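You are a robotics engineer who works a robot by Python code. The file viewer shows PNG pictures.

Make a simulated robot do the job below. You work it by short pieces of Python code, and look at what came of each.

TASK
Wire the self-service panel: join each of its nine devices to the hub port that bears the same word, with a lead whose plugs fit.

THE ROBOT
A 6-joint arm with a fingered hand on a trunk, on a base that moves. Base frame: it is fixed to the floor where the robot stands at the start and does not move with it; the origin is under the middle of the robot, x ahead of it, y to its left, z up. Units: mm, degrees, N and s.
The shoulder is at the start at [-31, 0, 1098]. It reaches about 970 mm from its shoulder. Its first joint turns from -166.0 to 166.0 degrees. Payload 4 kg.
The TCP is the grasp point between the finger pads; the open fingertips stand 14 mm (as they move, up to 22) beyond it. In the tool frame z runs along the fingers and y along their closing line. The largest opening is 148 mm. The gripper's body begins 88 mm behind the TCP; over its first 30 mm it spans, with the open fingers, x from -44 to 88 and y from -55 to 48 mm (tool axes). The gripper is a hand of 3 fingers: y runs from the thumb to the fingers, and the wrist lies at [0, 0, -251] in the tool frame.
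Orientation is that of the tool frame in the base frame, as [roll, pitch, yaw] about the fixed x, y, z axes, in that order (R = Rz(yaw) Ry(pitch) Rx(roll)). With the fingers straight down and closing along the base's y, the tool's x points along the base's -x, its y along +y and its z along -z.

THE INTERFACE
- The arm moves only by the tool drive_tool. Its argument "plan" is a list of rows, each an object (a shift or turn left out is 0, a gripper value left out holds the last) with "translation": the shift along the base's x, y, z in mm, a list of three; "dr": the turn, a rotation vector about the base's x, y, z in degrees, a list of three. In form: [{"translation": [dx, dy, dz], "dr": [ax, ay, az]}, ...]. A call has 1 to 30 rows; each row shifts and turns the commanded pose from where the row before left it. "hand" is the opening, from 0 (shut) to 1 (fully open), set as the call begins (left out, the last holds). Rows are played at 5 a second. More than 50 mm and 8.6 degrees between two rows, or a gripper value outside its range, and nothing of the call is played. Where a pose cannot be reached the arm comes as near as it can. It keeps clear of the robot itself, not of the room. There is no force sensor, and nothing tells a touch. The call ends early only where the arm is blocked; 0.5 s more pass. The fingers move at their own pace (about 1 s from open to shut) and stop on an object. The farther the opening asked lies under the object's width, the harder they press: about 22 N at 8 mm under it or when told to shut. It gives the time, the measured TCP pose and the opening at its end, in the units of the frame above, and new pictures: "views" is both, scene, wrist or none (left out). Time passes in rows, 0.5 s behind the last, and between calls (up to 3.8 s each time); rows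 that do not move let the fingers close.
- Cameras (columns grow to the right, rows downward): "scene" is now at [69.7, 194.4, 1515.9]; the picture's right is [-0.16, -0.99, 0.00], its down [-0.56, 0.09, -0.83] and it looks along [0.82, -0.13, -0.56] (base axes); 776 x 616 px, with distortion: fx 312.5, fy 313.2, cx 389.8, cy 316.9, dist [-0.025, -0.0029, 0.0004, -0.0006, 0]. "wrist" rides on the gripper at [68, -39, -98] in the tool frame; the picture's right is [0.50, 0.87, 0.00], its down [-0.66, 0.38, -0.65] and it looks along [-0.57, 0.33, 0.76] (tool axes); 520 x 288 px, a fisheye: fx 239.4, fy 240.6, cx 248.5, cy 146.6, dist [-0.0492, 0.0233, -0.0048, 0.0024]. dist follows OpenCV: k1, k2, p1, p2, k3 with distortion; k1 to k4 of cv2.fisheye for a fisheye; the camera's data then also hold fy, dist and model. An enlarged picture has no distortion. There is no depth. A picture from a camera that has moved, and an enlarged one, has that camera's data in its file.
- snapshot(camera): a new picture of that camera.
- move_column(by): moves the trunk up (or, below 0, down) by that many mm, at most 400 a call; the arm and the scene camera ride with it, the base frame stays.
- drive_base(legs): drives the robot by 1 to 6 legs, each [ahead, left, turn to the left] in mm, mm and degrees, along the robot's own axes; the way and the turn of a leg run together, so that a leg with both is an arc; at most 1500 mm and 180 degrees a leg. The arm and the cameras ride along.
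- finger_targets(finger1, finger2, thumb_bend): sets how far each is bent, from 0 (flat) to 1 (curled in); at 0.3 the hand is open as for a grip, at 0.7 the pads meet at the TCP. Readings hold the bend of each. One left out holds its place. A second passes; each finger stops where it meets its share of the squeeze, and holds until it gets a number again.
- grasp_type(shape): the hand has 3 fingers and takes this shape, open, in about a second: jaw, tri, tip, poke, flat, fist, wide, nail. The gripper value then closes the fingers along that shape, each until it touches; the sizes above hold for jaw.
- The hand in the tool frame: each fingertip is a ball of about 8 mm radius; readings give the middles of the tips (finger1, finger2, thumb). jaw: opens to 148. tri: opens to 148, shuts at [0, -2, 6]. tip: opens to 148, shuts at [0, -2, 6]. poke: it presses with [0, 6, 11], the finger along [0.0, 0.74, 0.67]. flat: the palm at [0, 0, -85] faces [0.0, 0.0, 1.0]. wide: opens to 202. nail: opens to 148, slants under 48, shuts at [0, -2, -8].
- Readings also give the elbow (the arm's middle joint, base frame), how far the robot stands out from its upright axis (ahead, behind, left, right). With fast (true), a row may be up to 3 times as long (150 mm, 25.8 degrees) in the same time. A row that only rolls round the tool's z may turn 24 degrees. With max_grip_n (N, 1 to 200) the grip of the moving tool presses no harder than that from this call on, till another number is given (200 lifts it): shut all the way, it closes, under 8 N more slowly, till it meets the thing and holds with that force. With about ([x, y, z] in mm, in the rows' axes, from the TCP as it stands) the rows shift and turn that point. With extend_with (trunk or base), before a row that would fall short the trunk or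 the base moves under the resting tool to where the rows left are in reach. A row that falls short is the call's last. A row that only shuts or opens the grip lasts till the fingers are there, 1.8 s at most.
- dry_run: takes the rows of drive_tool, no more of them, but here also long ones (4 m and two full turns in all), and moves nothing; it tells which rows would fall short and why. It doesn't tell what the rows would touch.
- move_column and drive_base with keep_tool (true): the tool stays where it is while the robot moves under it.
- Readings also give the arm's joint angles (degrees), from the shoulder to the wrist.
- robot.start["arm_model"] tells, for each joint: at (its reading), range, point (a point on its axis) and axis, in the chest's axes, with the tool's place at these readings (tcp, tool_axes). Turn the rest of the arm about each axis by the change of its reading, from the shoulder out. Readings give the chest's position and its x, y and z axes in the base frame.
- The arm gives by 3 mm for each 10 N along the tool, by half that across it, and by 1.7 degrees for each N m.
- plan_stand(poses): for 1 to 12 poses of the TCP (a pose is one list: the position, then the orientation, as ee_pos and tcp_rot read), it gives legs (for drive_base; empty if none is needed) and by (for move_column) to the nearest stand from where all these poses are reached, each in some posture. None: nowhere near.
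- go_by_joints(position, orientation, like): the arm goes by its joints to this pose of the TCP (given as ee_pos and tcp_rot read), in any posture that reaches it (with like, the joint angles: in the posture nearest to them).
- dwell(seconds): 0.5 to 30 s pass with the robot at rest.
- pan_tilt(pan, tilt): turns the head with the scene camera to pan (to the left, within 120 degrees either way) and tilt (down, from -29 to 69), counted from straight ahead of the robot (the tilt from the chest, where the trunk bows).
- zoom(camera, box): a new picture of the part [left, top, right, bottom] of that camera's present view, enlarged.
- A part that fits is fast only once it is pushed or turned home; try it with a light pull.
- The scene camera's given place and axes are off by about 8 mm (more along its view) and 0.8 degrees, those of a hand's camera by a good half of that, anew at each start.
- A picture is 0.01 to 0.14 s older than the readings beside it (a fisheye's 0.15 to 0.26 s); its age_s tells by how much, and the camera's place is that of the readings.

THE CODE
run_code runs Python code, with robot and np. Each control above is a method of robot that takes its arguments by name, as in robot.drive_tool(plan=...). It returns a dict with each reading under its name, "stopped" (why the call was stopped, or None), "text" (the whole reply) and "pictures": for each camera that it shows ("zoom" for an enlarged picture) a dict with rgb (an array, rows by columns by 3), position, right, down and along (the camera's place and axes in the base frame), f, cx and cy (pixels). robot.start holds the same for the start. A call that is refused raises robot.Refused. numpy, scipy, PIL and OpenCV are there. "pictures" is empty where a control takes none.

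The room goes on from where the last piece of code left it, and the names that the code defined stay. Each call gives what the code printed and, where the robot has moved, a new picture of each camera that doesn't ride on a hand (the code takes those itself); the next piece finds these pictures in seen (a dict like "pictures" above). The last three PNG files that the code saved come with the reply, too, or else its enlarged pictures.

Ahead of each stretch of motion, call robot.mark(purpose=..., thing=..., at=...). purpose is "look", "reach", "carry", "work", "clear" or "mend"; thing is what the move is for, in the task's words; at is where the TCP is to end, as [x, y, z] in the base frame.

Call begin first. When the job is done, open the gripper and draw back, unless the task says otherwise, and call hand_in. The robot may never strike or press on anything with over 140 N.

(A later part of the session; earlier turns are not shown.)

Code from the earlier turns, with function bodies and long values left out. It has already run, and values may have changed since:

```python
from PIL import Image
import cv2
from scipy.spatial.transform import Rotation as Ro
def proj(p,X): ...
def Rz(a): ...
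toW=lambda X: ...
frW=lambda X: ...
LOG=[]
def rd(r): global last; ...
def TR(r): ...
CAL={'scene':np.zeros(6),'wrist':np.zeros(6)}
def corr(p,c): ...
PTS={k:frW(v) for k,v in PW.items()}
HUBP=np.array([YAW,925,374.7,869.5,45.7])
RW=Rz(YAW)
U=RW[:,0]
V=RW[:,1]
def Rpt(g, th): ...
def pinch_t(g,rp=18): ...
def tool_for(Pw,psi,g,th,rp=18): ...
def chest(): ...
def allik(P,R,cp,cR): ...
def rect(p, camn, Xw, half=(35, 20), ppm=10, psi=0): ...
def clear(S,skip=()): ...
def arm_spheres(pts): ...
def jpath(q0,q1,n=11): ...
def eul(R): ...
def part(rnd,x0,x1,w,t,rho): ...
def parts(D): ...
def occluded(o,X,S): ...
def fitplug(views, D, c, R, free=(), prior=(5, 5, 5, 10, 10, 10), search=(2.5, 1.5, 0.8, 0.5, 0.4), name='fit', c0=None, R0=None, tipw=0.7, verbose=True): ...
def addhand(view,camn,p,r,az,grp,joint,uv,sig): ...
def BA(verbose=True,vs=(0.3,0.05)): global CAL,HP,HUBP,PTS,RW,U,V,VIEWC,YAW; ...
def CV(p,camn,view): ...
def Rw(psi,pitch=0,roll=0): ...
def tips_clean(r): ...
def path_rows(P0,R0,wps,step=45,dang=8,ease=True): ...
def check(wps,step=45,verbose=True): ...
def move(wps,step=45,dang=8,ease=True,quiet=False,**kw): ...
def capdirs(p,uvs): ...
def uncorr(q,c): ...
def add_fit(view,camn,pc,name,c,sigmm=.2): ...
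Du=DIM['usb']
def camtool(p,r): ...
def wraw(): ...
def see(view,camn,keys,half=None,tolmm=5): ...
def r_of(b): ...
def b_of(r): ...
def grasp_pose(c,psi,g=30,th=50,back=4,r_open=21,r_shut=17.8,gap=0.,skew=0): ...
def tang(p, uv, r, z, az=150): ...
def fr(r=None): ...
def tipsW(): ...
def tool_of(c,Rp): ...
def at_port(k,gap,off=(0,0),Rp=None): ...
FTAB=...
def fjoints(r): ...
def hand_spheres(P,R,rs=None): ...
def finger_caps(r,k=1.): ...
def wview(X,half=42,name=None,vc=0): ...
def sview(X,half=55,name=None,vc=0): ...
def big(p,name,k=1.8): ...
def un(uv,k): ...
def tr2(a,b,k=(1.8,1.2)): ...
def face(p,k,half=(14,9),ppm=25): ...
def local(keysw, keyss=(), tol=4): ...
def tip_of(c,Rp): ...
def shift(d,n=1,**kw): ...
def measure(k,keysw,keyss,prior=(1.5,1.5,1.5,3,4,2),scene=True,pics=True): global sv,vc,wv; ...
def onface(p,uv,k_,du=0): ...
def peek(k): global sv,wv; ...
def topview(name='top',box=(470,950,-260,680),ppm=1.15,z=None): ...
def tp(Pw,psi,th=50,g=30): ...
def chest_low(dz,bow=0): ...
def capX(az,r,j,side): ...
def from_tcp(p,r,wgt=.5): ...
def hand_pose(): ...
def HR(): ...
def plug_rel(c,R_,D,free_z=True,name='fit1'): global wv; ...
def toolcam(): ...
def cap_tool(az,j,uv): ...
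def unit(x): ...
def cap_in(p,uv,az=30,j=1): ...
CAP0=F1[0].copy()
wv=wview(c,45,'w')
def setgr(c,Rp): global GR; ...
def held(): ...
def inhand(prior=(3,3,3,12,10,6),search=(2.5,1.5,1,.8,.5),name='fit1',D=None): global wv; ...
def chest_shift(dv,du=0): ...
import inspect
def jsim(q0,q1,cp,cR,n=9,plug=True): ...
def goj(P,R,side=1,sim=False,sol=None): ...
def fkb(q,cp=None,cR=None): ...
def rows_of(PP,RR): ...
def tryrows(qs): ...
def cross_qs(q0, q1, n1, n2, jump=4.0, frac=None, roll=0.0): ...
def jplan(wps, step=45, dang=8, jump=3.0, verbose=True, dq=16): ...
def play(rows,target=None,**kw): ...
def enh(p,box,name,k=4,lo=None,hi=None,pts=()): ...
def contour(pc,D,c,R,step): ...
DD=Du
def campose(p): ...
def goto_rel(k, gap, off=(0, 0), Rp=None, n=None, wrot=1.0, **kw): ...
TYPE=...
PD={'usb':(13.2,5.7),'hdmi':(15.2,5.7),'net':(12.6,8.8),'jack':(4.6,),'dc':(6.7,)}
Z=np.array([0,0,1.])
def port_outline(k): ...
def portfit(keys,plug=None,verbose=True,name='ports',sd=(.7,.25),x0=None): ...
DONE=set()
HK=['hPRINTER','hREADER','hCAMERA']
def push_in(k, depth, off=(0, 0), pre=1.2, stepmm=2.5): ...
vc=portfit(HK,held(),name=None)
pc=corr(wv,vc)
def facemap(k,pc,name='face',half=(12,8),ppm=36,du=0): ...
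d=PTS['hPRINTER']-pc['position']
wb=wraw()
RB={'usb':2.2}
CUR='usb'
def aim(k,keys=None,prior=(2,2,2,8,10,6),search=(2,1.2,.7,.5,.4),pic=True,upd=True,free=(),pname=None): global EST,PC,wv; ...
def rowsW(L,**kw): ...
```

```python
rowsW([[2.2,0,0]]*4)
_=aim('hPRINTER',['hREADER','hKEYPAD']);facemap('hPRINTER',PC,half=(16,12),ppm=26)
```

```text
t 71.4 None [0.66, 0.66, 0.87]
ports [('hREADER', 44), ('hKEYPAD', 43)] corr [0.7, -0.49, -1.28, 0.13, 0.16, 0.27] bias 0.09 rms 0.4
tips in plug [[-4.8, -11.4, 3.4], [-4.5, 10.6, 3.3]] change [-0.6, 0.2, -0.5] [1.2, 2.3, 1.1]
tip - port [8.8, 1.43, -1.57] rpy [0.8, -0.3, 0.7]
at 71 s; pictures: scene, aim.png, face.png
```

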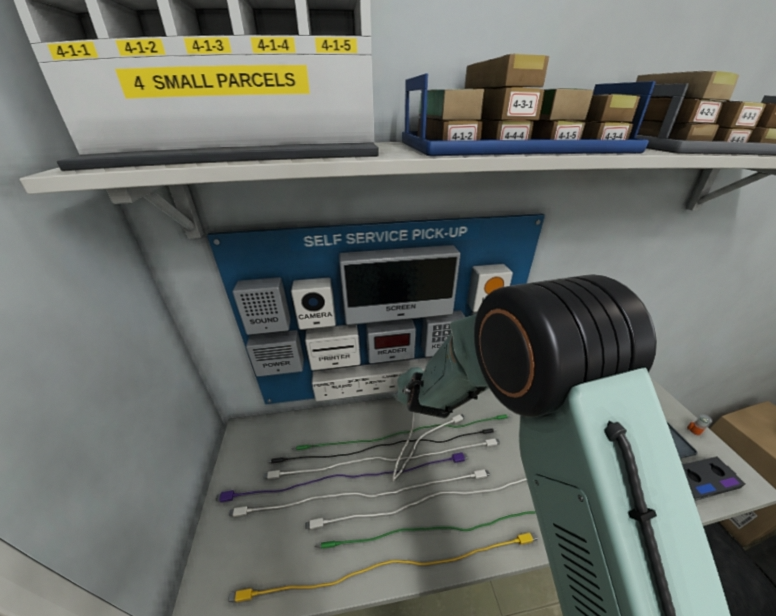

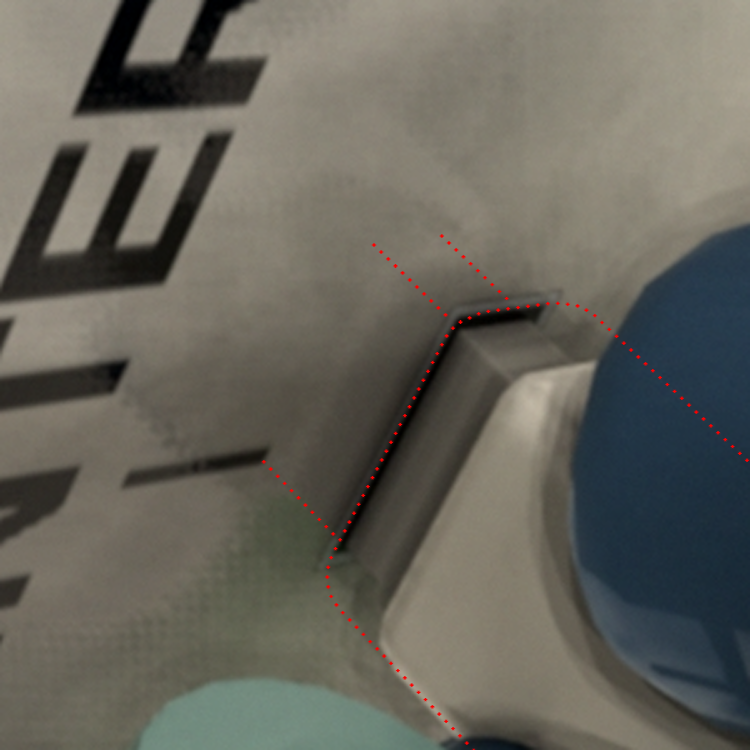

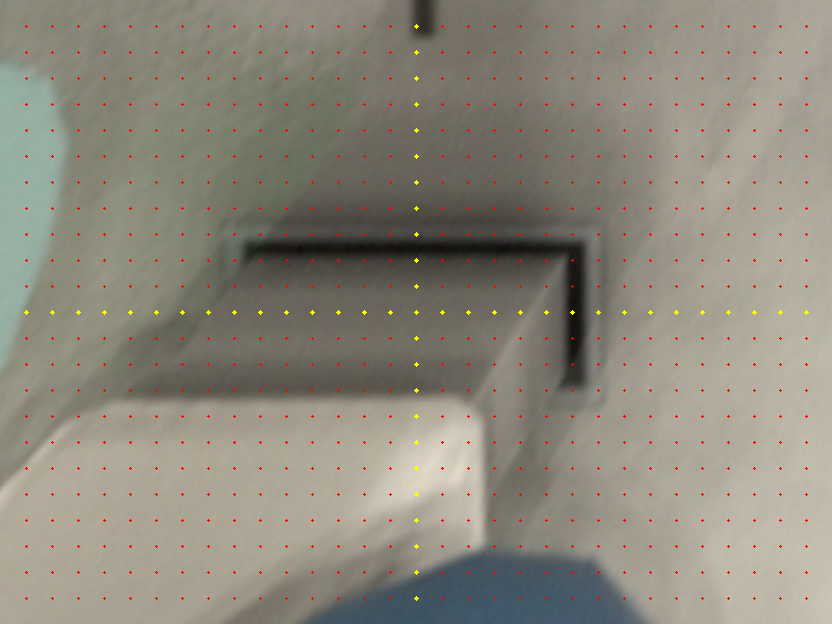

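```python
FS=finger_caps(HR(),.93)
cw=PTS['hPRINTER']-U*19.8;d=cw-PC['position'];cw=cw-d/np.linalg.norm(d)*2.2
c2,R2,_=fitplug([(PC,FS)],Du,cw,Rw(0),prior=(2,1,1,4,4,4),search=(1,.7,.5,.4),tipw=1,name='fit1')
Pe,Re=EST[2],EST[3];print(toW(c2-PTS['hPRINTER']),np.round((np.array(last['fingertips'])@Re.T+Pe-c2)@R2,1).tolist())
for l in LOG[-5:]: print(l['time_s'],toW(np.array(l['ee_pos'])),l['tcp_rot'],l['fingertips'],l['bend'],l['opening'])
big(wv,'w',1.5)
print(cap_tool(30,1,(292,118))[0],CAP0)
```

```text
fit c [867.28, 146.88, 890.91] rpy [1.3, -0.6, -1.2] {} n [20] sd [0.58, 0.53, 0.82, 2.0, 3.11, 1.69]
[-21.   -0.7   2.1] [[2.5, -10.7, 1.3], [2.0, 11.3, 1.1], [-18.5, 1.7, 13.5]]
66.9 [844.2 147.  903.2] [-125.5, -1.0, -107.8] [[12.3, 7.3, 9.1], [-12.9, 6.7, 7.9], [0.1, 14.0, -15.8]] [0.65, 0.65, 0.87] 13.5
67.9 [856.4 147.5 903.7] [-132.7, 2.5, -103.5] [[12.3, 7.3, 9.1], [-12.9, 6.7, 7.9], [0.0, 14.2, -15.1]] [0.65, 0.65, 0.88] 13.2
68.8 [861.9 149.  904.7] [-132.7, 2.5, -103.6] [[12.3, 7.3, 9.1], [-12.9, 8.8, 7.8], [-0.1, 15.1, -15.3]] [0.65, 0.65, 0.85] 13.2
70.0 [861.5 146.9 905.3] [-132.7, 2.5, -103.6] [[13.7, 8.3, 9.8], [-12.9, 8.8, 7.8], [-0.1, 15.1, -15.3]] [0.65, 0.65, 0.87] 13.1
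71.4 [870.7 148.  904.9] [-132.8, 2.5, -103.5] [[11.1, 8.8, 8.7], [-10.8, 10.6, 7.8], [-0.1, 15.1, -15.3]] [0.66, 0.66, 0.87] 11.7
[29.1  6.9 -8.8] [35.6 10.7 -8.9]
at 71 s; pictures: fit1.png, w.png
```

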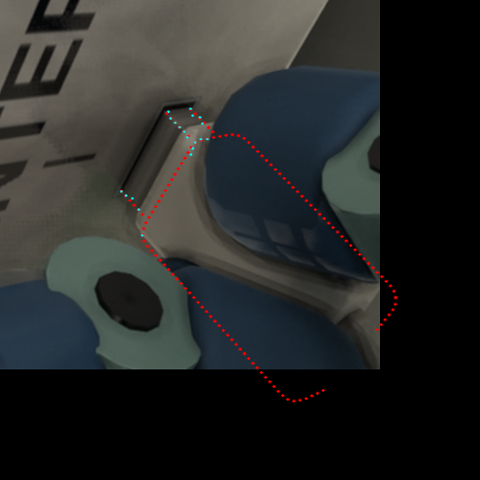

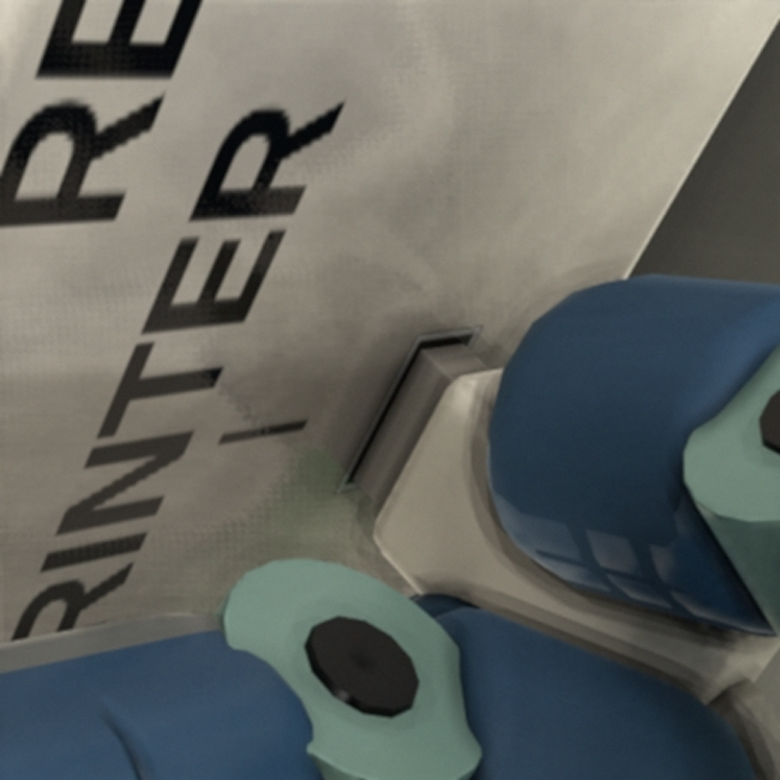

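```python
def st(r=None):
    r=r or last;print(r['time_s'],toW(np.array(r['ee_pos'])).round(1),r['fingertips'],r['bend'],r['opening'],r.get('stopped'))
def wpic(name='w',X=None,half=60,k=1.6):
    global wv
    wv=wview(held()[0] if X is None else X,half);big(wv,name,k)
wpic('w0')
r=rd(robot.finger_targets(finger1=0.73,finger2=0.73));st();print(r['text'][:300])
print(cap_tool(30,1,(290,118))[0]);wpic('w1')
```

```text
72.3 [872.3 148.5 906.3] [[12.6, 1.5, 6.8], [-9.9, 3.4, 7.1], [0.6, 13.7, -16.3]] [0.68, 0.68, 0.87] 13.4 None
time_s: 72.3
ee_pos: [884.8, 12.2, 906.3]
tcp_rot: [-132.7, 2.5, -103.5]
opening: 13.4
shape: fingers
bend: [0.68, 0.68, 0.87]
fingertips: [[12.6, 1.5, 6.8], [-9.9, 3.4, 7.1], [0.6, 13.7, -16.3]]
joint angles: [-5.9, 32.0, 0.0, 109.6, -156.8, 18.9, -13.1]
elbow: [501.0, 52.5, 1355.9]
trunk travel le
[26.6  5.5 -4.3]
at 72 s; pictures: scene, w0.png, w1.png
```

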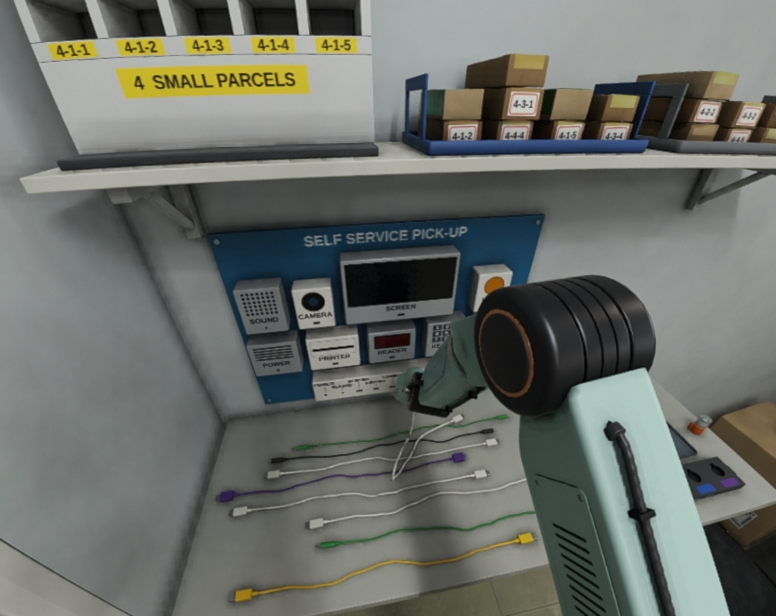

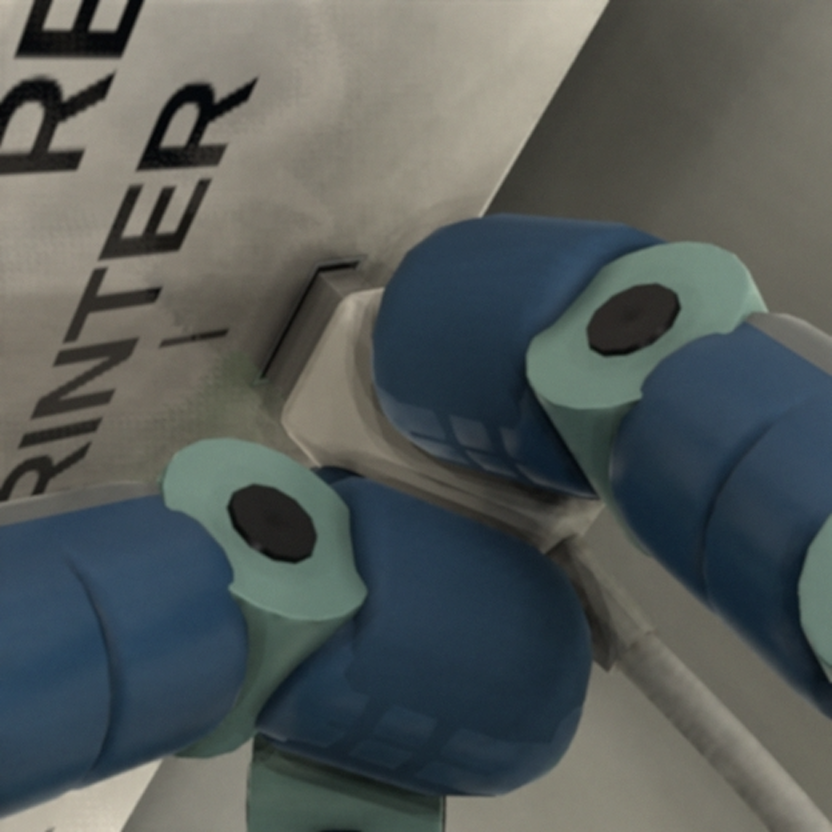

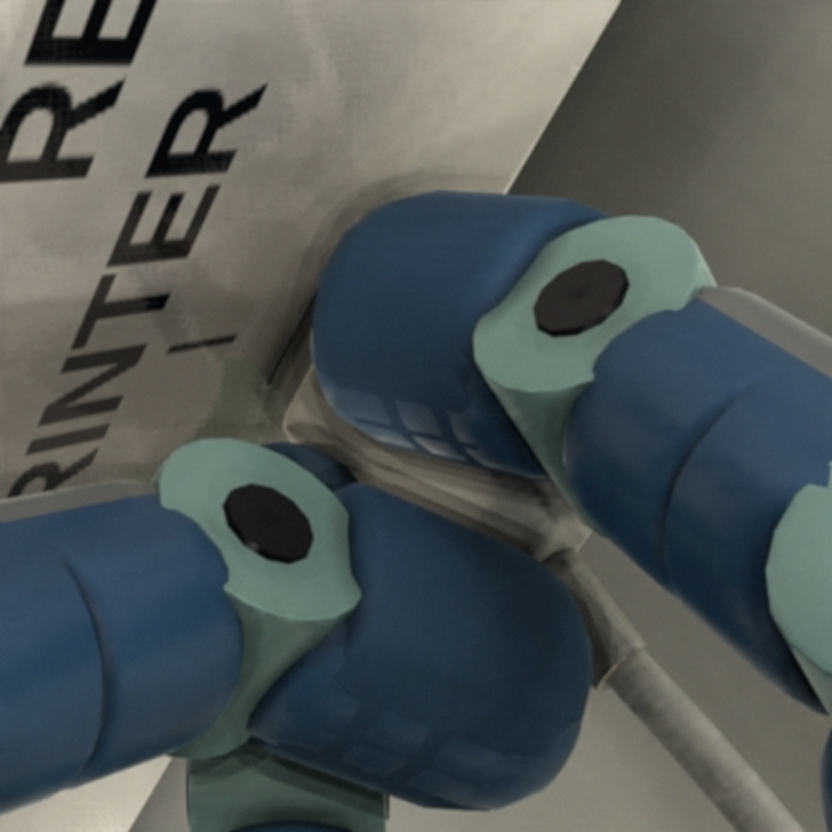

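```python
vc=portfit(['hREADER','hKEYPAD'],None,name=None);wv=wview(held()[0],50);PC=corr(wv,vc)
P,R=hand_pose();im=np.ascontiguousarray(cv2.resize(np.clip(wv['rgb']*1.7,0,255).astype(np.uint8),None,fx=1.9,fy=1.9,interpolation=cv2.INTER_CUBIC))
for tp in last['fingertips']:
    X=P+R@np.array(tp);uv=proj(wv,X)[0]*1.9;s=wv['f']/np.dot(X-wv['position'],wv['along'])*1.9;cv2.circle(im,(int(uv[0]),int(uv[1])),int(8*s),(255,255,0),1);cv2.circle(im,(int(uv[0]),int(uv[1])),3,(255,255,0),-1)
Image.fromarray(im).save('w1.png')
print(FTAB.round(1));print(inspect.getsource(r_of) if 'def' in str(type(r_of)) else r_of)
p0,r0=campose(wv);p1,r1=campose(PC);dR=r1@r0.T
for tp in last['fingertips']: print(toW(p1+dR@(P+R@np.array(tp)-p0)-PTS['hPRINTER']).round(1))
```

```text
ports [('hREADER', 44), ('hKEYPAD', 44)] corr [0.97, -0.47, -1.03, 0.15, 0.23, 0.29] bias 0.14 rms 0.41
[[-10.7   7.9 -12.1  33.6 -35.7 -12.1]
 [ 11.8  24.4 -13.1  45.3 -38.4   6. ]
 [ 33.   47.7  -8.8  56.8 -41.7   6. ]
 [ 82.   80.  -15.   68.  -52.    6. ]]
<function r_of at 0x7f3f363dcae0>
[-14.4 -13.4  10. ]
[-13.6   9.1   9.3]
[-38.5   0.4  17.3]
at 72 s; pictures: w1.png
```

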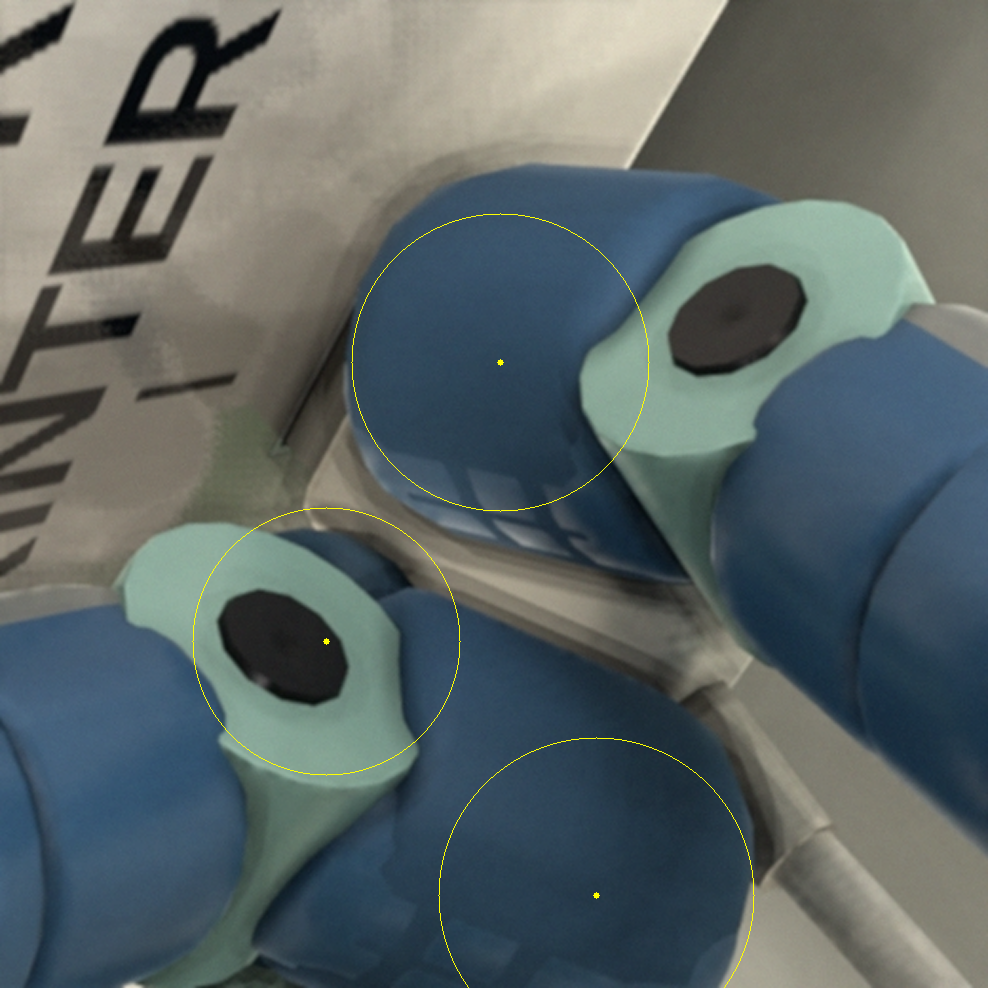

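```python
def drawplug(pc,poses,name,k=1.9,D=None,gain=1.7):
    im=np.ascontiguousarray(cv2.resize(np.clip(pc['rgb']*gain,0,255).astype(np.uint8),None,fx=k,fy=k,interpolation=cv2.INTER_CUBIC))
    for (c,R),col in zip(poses,[(255,0,0),(0,255,0),(255,255,0),(0,200,255)]):
        for q in parts(D or DD):
            h=cv2.convexHull(((proj(pc,q@R.T+c)+.5)*k-.5).astype(np.float32));cv2.polylines(im,[(h*16).astype(np.int32)],True,col,1,cv2.LINE_AA,4)
    Image.fromarray(im).save(name+'.png')
def inport(k,out,psi=0,pitch=0,roll=0):
    R=Rw(psi,pitch,roll);return PTS[k]-R[:,0]*(out+DD['L']/2),R
drawplug(PC,[inport('hPRINTER',5.5)],'w1')
```

```text
at 72 s; pictures: w1.png
```

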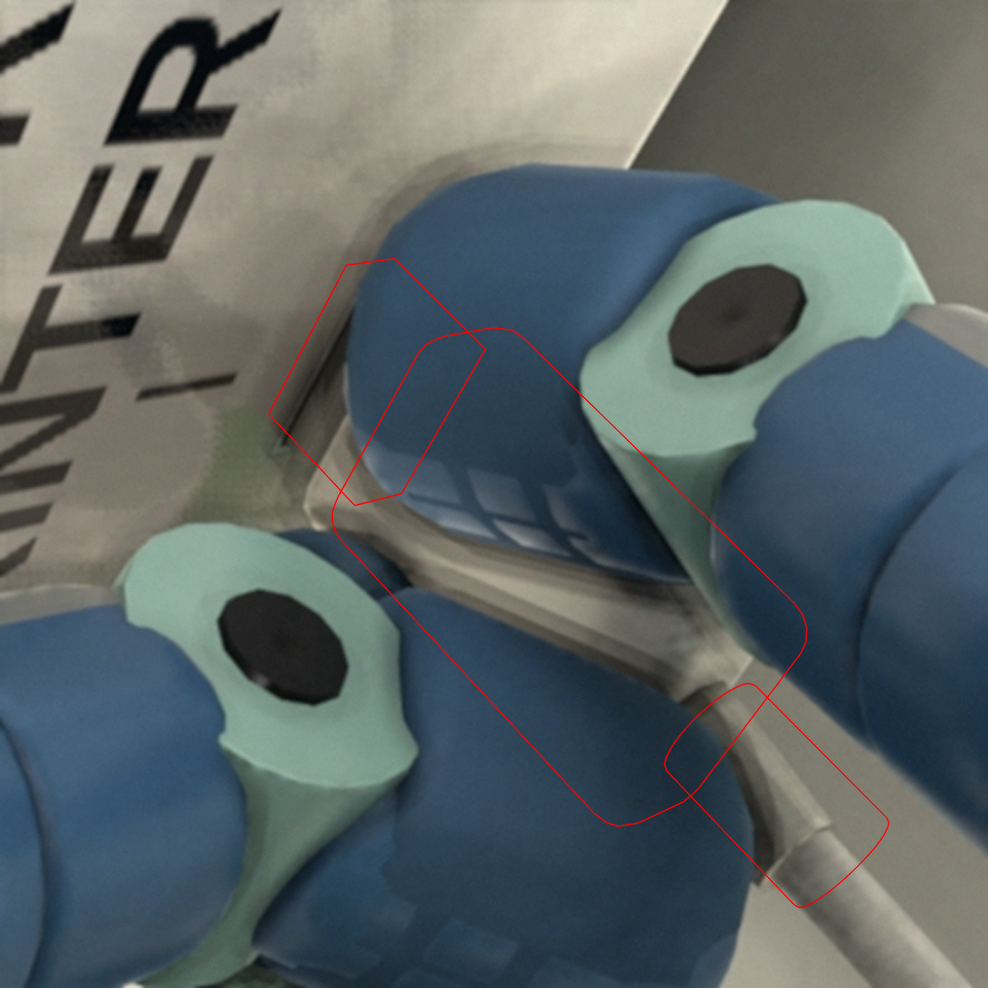

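```python
robot.mark(purpose='mend',thing='white USB plug in hub port PRINTER',at=last['ee_pos'])
r=rd(robot.finger_targets(finger1=0.635,finger2=0.635));st()
vc=portfit(['hREADER','hKEYPAD'],None,name=None);wv=wview(held()[0],50);PC=corr(wv,vc)
drawplug(PC,[inport('hPRINTER',4)],'w1');facemap('hPRINTER',PC,half=(16,12),ppm=26)
```

```text
73.7 [872.4 148.  904.7] [[17.4, 10.9, 5.6], [-18.2, 9.8, 6.1], [0.6, 13.7, -16.3]] [0.63, 0.63, 0.84] 13.7 None
ports [('hREADER', 44), ('hKEYPAD', 43)] corr [0.32, -0.41, -0.77, 0.09, 0.14, 0.21] bias 0.11 rms 0.42
at 74 s; pictures: scene, w1.png, face.png
```

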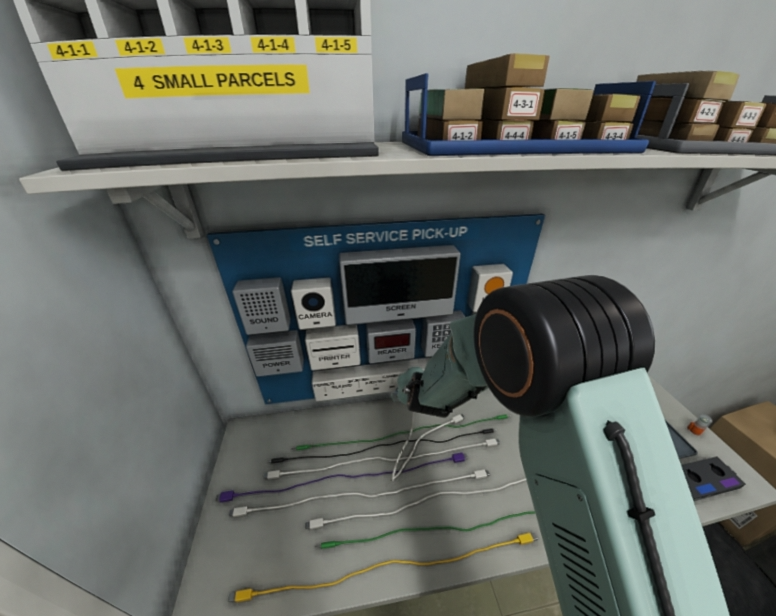

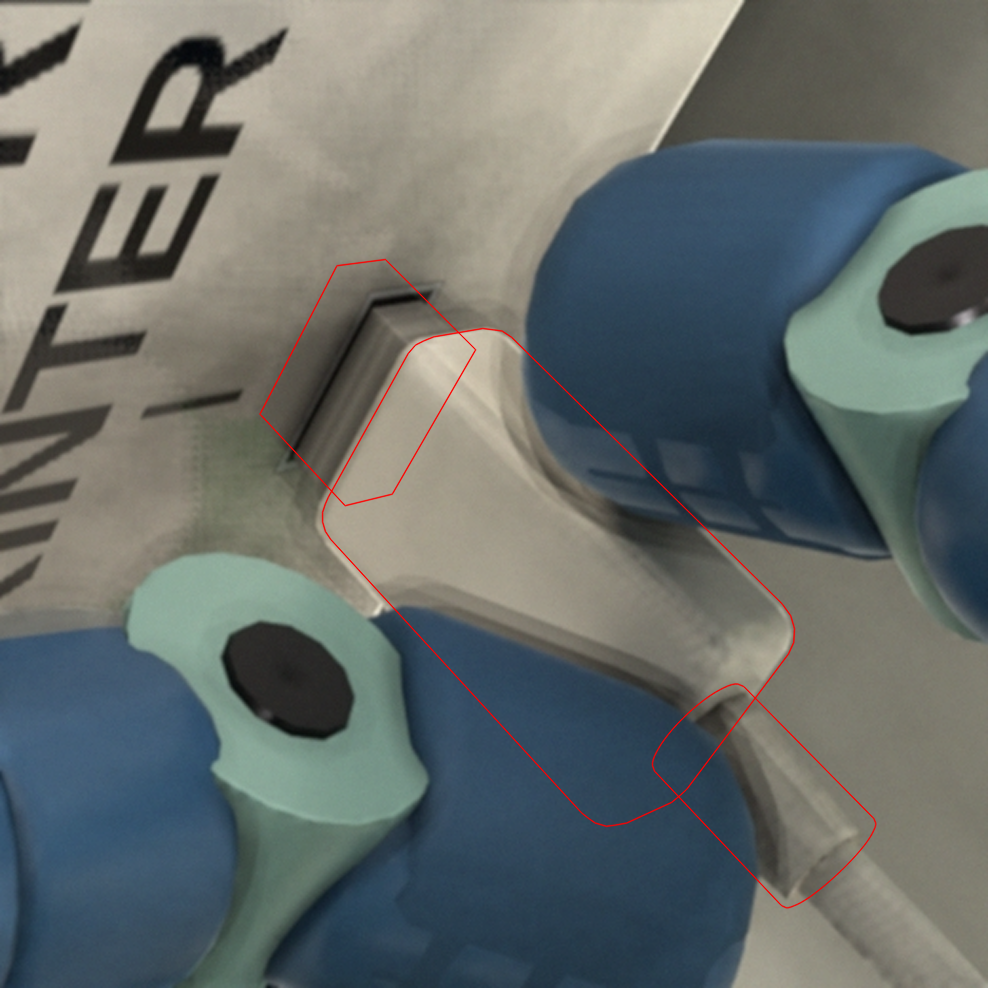

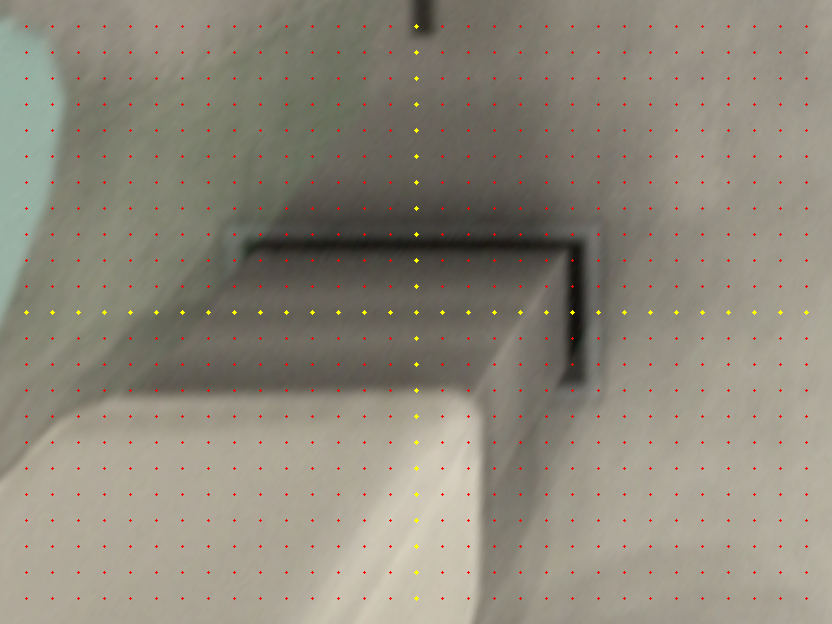

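```python
def truepose(PC,wv):
    P,R=hand_pose();p0,r0=campose(wv);p1,r1=campose(PC);dR=r1@r0.T;return p1+dR@(P-p0),dR@R
def outof(k,keys,out0=4,pic=True,free=()):
    global wv,PC
    vc=portfit(keys,None,name=None,verbose=False);wv=wview(PTS[k]-U*14,45);PC=corr(wv,vc);FS=finger_caps(HR(),.95)
    c,R=inport(k,out0);D=dict(DD,cut=DD['Lt']-max(out0-1,0))
    c2,R2,_=fitplug([(PC,FS)],D,c,R,prior=(4,.3,.3,1,1,1),search=(2,1.2,.7,.5),tipw=1,name=None,verbose=False,free=free)
    o=-toW(c2+R2[:,0]*DD['L']/2-PTS[k]);P,R=truepose(PC,wv)
    print('body front out',np.round(o,2).tolist(),'rpy',np.round(Ro.from_matrix(RW.T@R2).as_euler('xyz',degrees=True),1).tolist(),'TCP',np.round(toW(P-PTS[k]),1).tolist(),'tips',[np.round(toW(P+R@np.array(t)-PTS[k]),1).tolist() for t in last['fingertips'][:2]])
    if pic: drawplug(PC,[(c2,R2)],'out',k=1.5)
    return P,R
P,R=outof('hPRINTER',['hREADER','hKEYPAD'])
e=toW(P+R@np.array([0,4.5,7])-PTS['hPRINTER']);print(e)
```

```text
body front out [3.83, -0.05, -0.36] rpy [-0.1, -0.7, 0.0] TCP [-16.3, -1.2, 15.9] tips [[-21.0, -17.7, 3.4], [-16.9, 17.6, 5.4]]
[-14.2  -1.    7.9]
at 74 s; pictures: out.png
```

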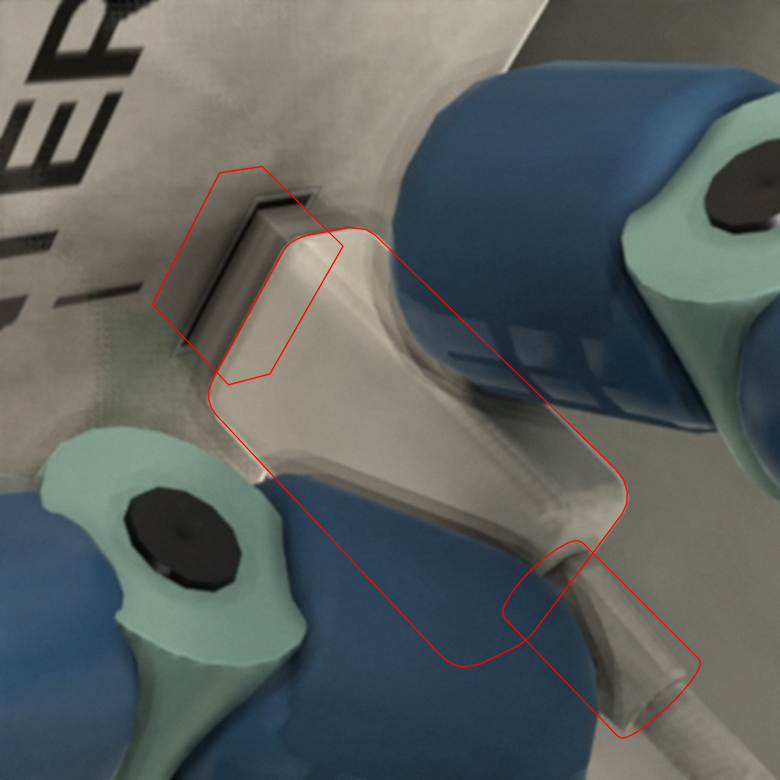

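```python
rowsW([[-4.5,.5,-2.7]]*2)
r=rd(robot.finger_targets(finger1=0.70,finger2=0.70));st()
P,R=outof('hPRINTER',['hREADER','hKEYPAD'])
```

```text
t 74.6 None [0.63, 0.63, 0.84]
75.5 [861.3 148.9 899.2] [[14.3, 6.3, 10.1], [-12.5, 6.3, 9.8], [0.2, 13.8, -15.8]] [0.63, 0.65, 0.86] 15.9 None
body front out [4.1, 0.07, -0.24] rpy [0.6, -0.4, -0.3] TCP [-26.5, 0.2, 9.8] tips [[-24.6, -13.8, -2.3], [-22.5, 12.9, -1.0]]
at 76 s; pictures: scene, out.png
```

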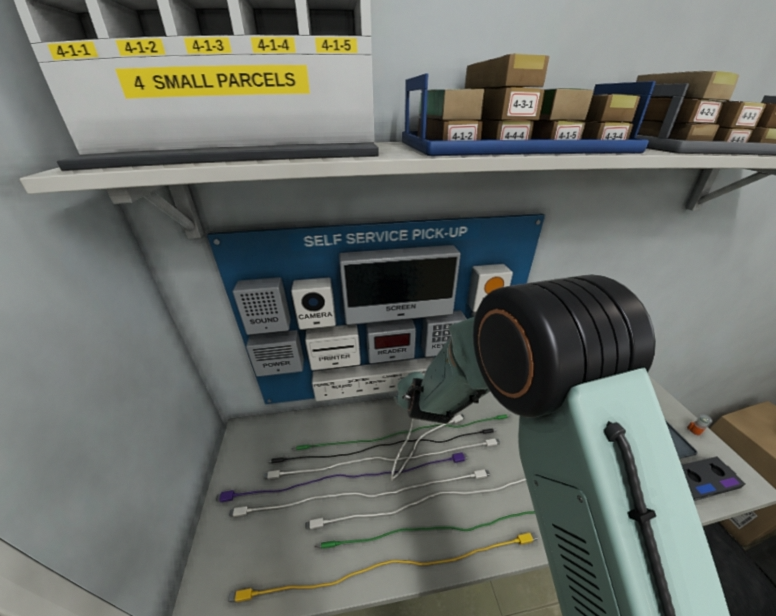

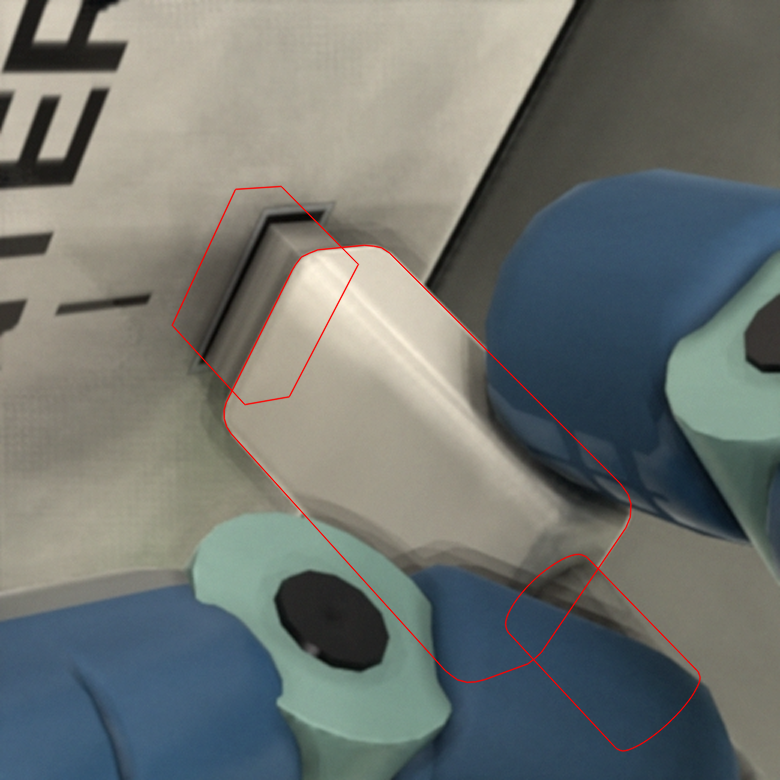

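```python
robot.mark(purpose='work',thing='white USB plug into hub port PRINTER',at=(np.array(last['ee_pos'])+U*6).tolist())
rowsW([[2,0,0]]*3);st()
P,R=outof('hPRINTER',['hREADER','hKEYPAD'],out0=3)
```

```text
t 76.6 None [0.64, 0.66, 0.83]
76.6 [867.4 149.8 899.6] [[14.3, 6.3, 10.1], [-12.2, 6.9, 8.6], [-0.1, 14.8, -16.9]] [0.64, 0.66, 0.83] 17.1 None
body front out [4.17, 0.03, -0.17] rpy [0.6, -0.3, -0.6] TCP [-21.7, 0.7, 9.9] tips [[-19.8, -13.3, -2.3], [-19.1, 13.1, -0.5]]
at 77 s; pictures: scene, out.png
```

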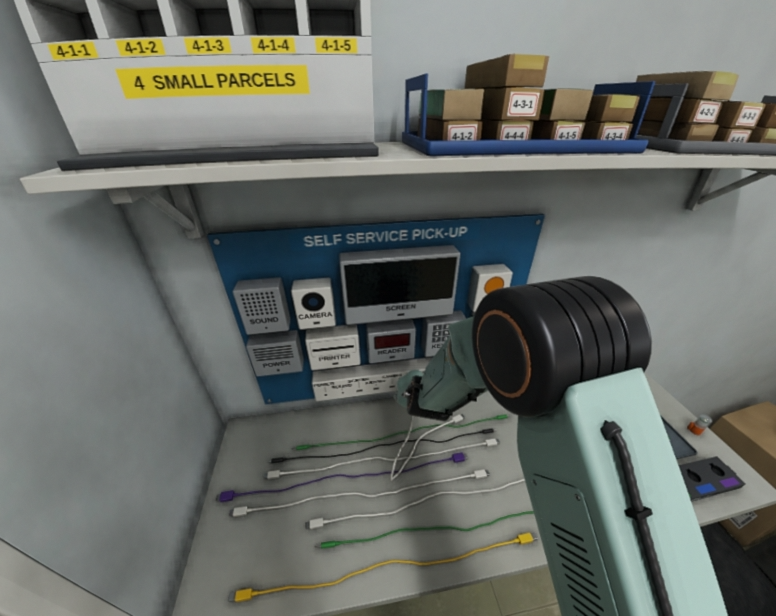

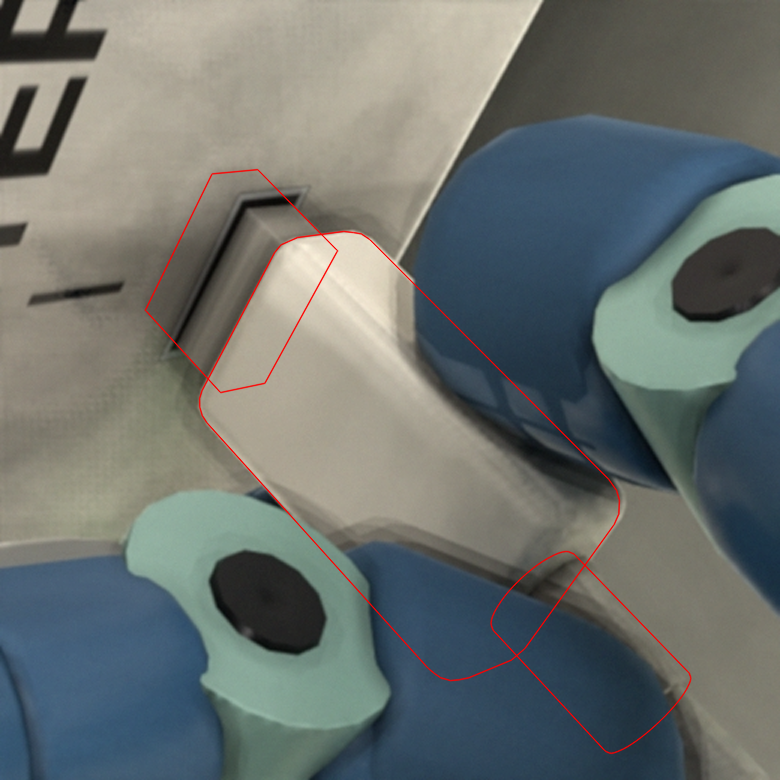

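```python
robot.mark(purpose='work',thing='light pull on the white USB plug in hub port PRINTER',at=(np.array(last['ee_pos'])-U*8).tolist())
rowsW([[-3,0,0]]*3);st()
P,R=outof('hPRINTER',['hREADER','hKEYPAD'],out0=4.2)
```

```text
t 77.4 None [0.64, 0.66, 0.84]
77.4 [863.2 148.8 900.1] [[15.3, 5.7, 10.1], [-12.5, 4.2, 9.5], [0.2, 14.2, -16.9]] [0.64, 0.66, 0.84] 17.1 None
body front out [3.99, -0.05, -0.23] rpy [0.6, -0.0, -0.5] TCP [-25.1, 0.4, 10.3] tips [[-22.8, -14.7, -1.4], [-19.9, 12.9, 1.3]]
at 78 s; pictures: scene, out.png
```

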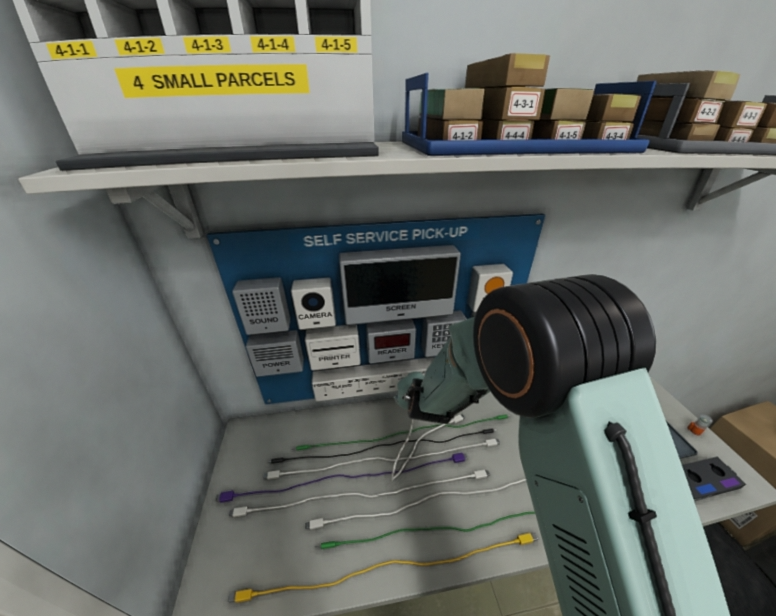

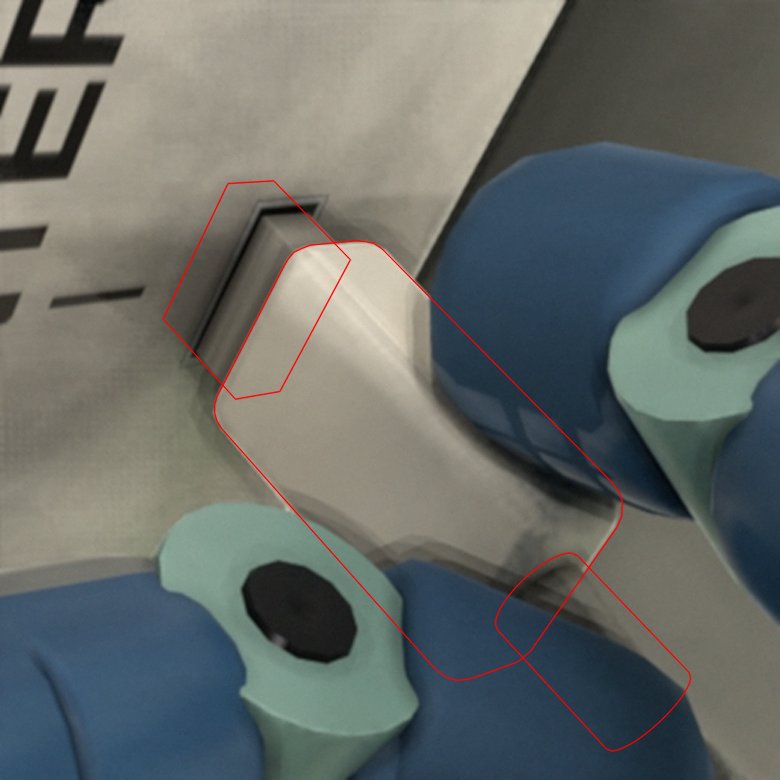

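```python
robot.mark(purpose='work',thing='press the white USB plug home in hub port PRINTER',at=(np.array(last['ee_pos'])-U*12).tolist())
r=rd(robot.finger_targets(finger1=0.635,finger2=0.635))
rowsW([[-8.5,-.3,.3]]*2)
r=rd(robot.finger_targets(finger1=0.70,finger2=0.70));st()
P,R=outof('hPRINTER',['hREADER','hKEYPAD'],out0=4.2,pic=False)
rowsW([[3,0,0]]*3);st()
P,R=outof('hPRINTER',['hREADER','hKEYPAD'],out0=3.5)
```

```text
t 79.7 None [0.63, 0.63, 0.84]
81.0 [842.3 146.8 900.4] [[9.0, 4.2, 6.5], [-8.3, 3.8, 7.2], [0.7, 14.2, -17.7]] [0.69, 0.69, 0.84] 12.7 None
body front out [4.55, 0.1, -0.34] rpy [1.3, 0.3, -0.5] TCP [-45.9, -0.6, 10.9] tips [[-44.7, -9.3, 3.0], [-42.5, 7.8, 3.6]]
t 82.1 None [0.68, 0.67, 0.85]
82.1 [848.9 148.1 900.1] [[8.2, 6.7, 8.7], [-9.0, 7.2, 7.9], [0.7, 14.2, -17.7]] [0.68, 0.67, 0.85] 13.3 None
body front out [4.76, 0.31, 0.15] rpy [0.2, -0.9, -0.2] TCP [-40.3, -0.0, 10.4] tips [[-39.2, -7.9, -0.8], [-38.6, 9.3, 0.1]]
at 82 s; pictures: scene, out.png
```

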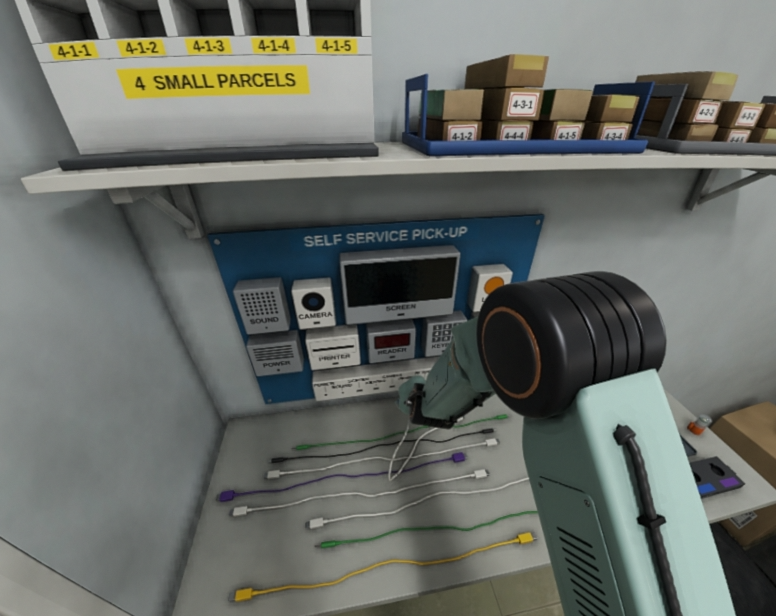

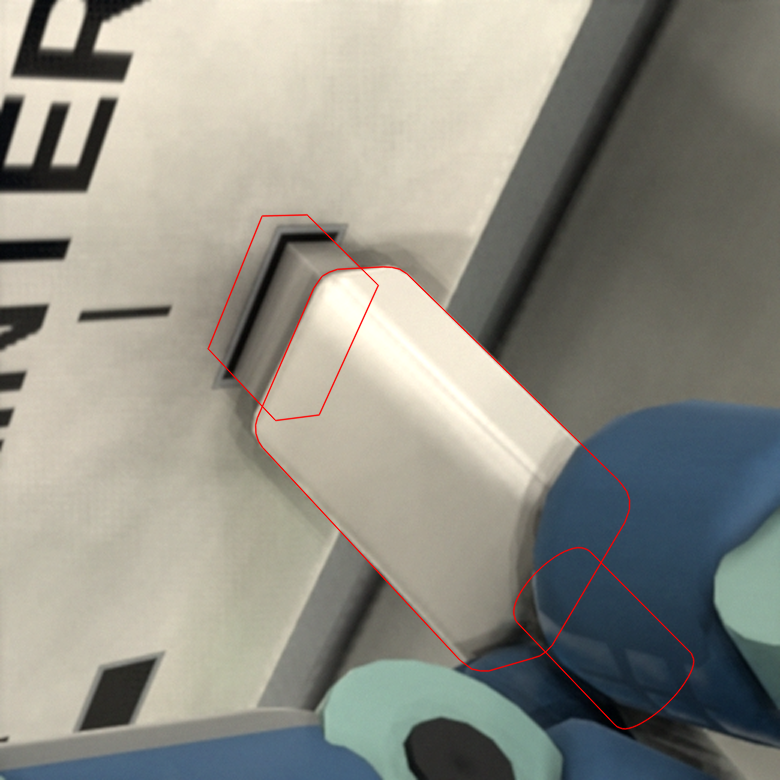

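```python
rowsW([[2.5,0,0]]*2);st()
P,R=outof('hPRINTER',['hREADER','hKEYPAD','hCAMERA'],out0=3.5)
```

```text
t 83.1 None [0.68, 0.68, 0.88]
83.1 [852.5 148.5 900.6] [[9.8, 6.1, 5.3], [-7.6, 8.3, 6.2], [-0.3, 14.4, -14.6]] [0.68, 0.68, 0.88] 9.5 None
body front out [0.46, 0.54, 0.09] rpy [0.8, -1.7, 1.5] TCP [-34.9, -0.2, 10.8] tips [[-35.9, -9.6, 2.3], [-35.3, 7.9, 0.9]]
at 83 s; pictures: scene, out.png
```

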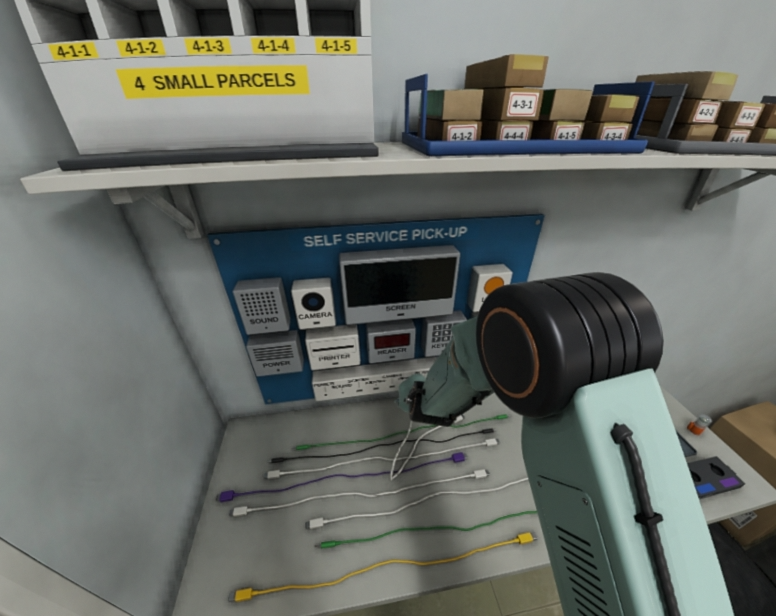

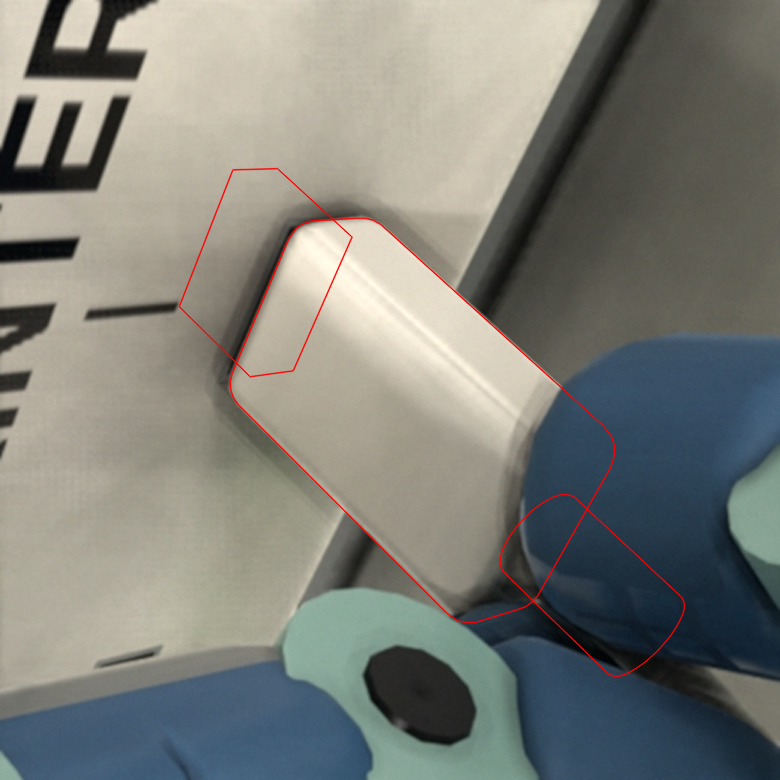

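```python
facemap('hPRINTER',PC,'face0',half=(16,12),ppm=26)
rowsW([[1.5,0,0]]*2);st()
P,R=outof('hPRINTER',['hREADER','hKEYPAD'],out0=0.5)
facemap('hPRINTER',PC,half=(16,12),ppm=26)
```

```text
t 84.1 None [0.68, 0.68, 0.85]
84.1 [851.7 147.7 899.5] [[8.9, 6.8, 7.8], [-8.6, 6.2, 7.9], [-0.3, 14.8, -17.2]] [0.68, 0.68, 0.85] 12.8 None
body front out [0.23, 0.52, 0.15] rpy [0.8, -1.7, 1.4] TCP [-35.4, -0.2, 11.3] tips [[-35.1, -8.7, 0.7], [-33.1, 8.7, 1.8]]
at 84 s; pictures: scene, face0.png, out.png, face.png
```

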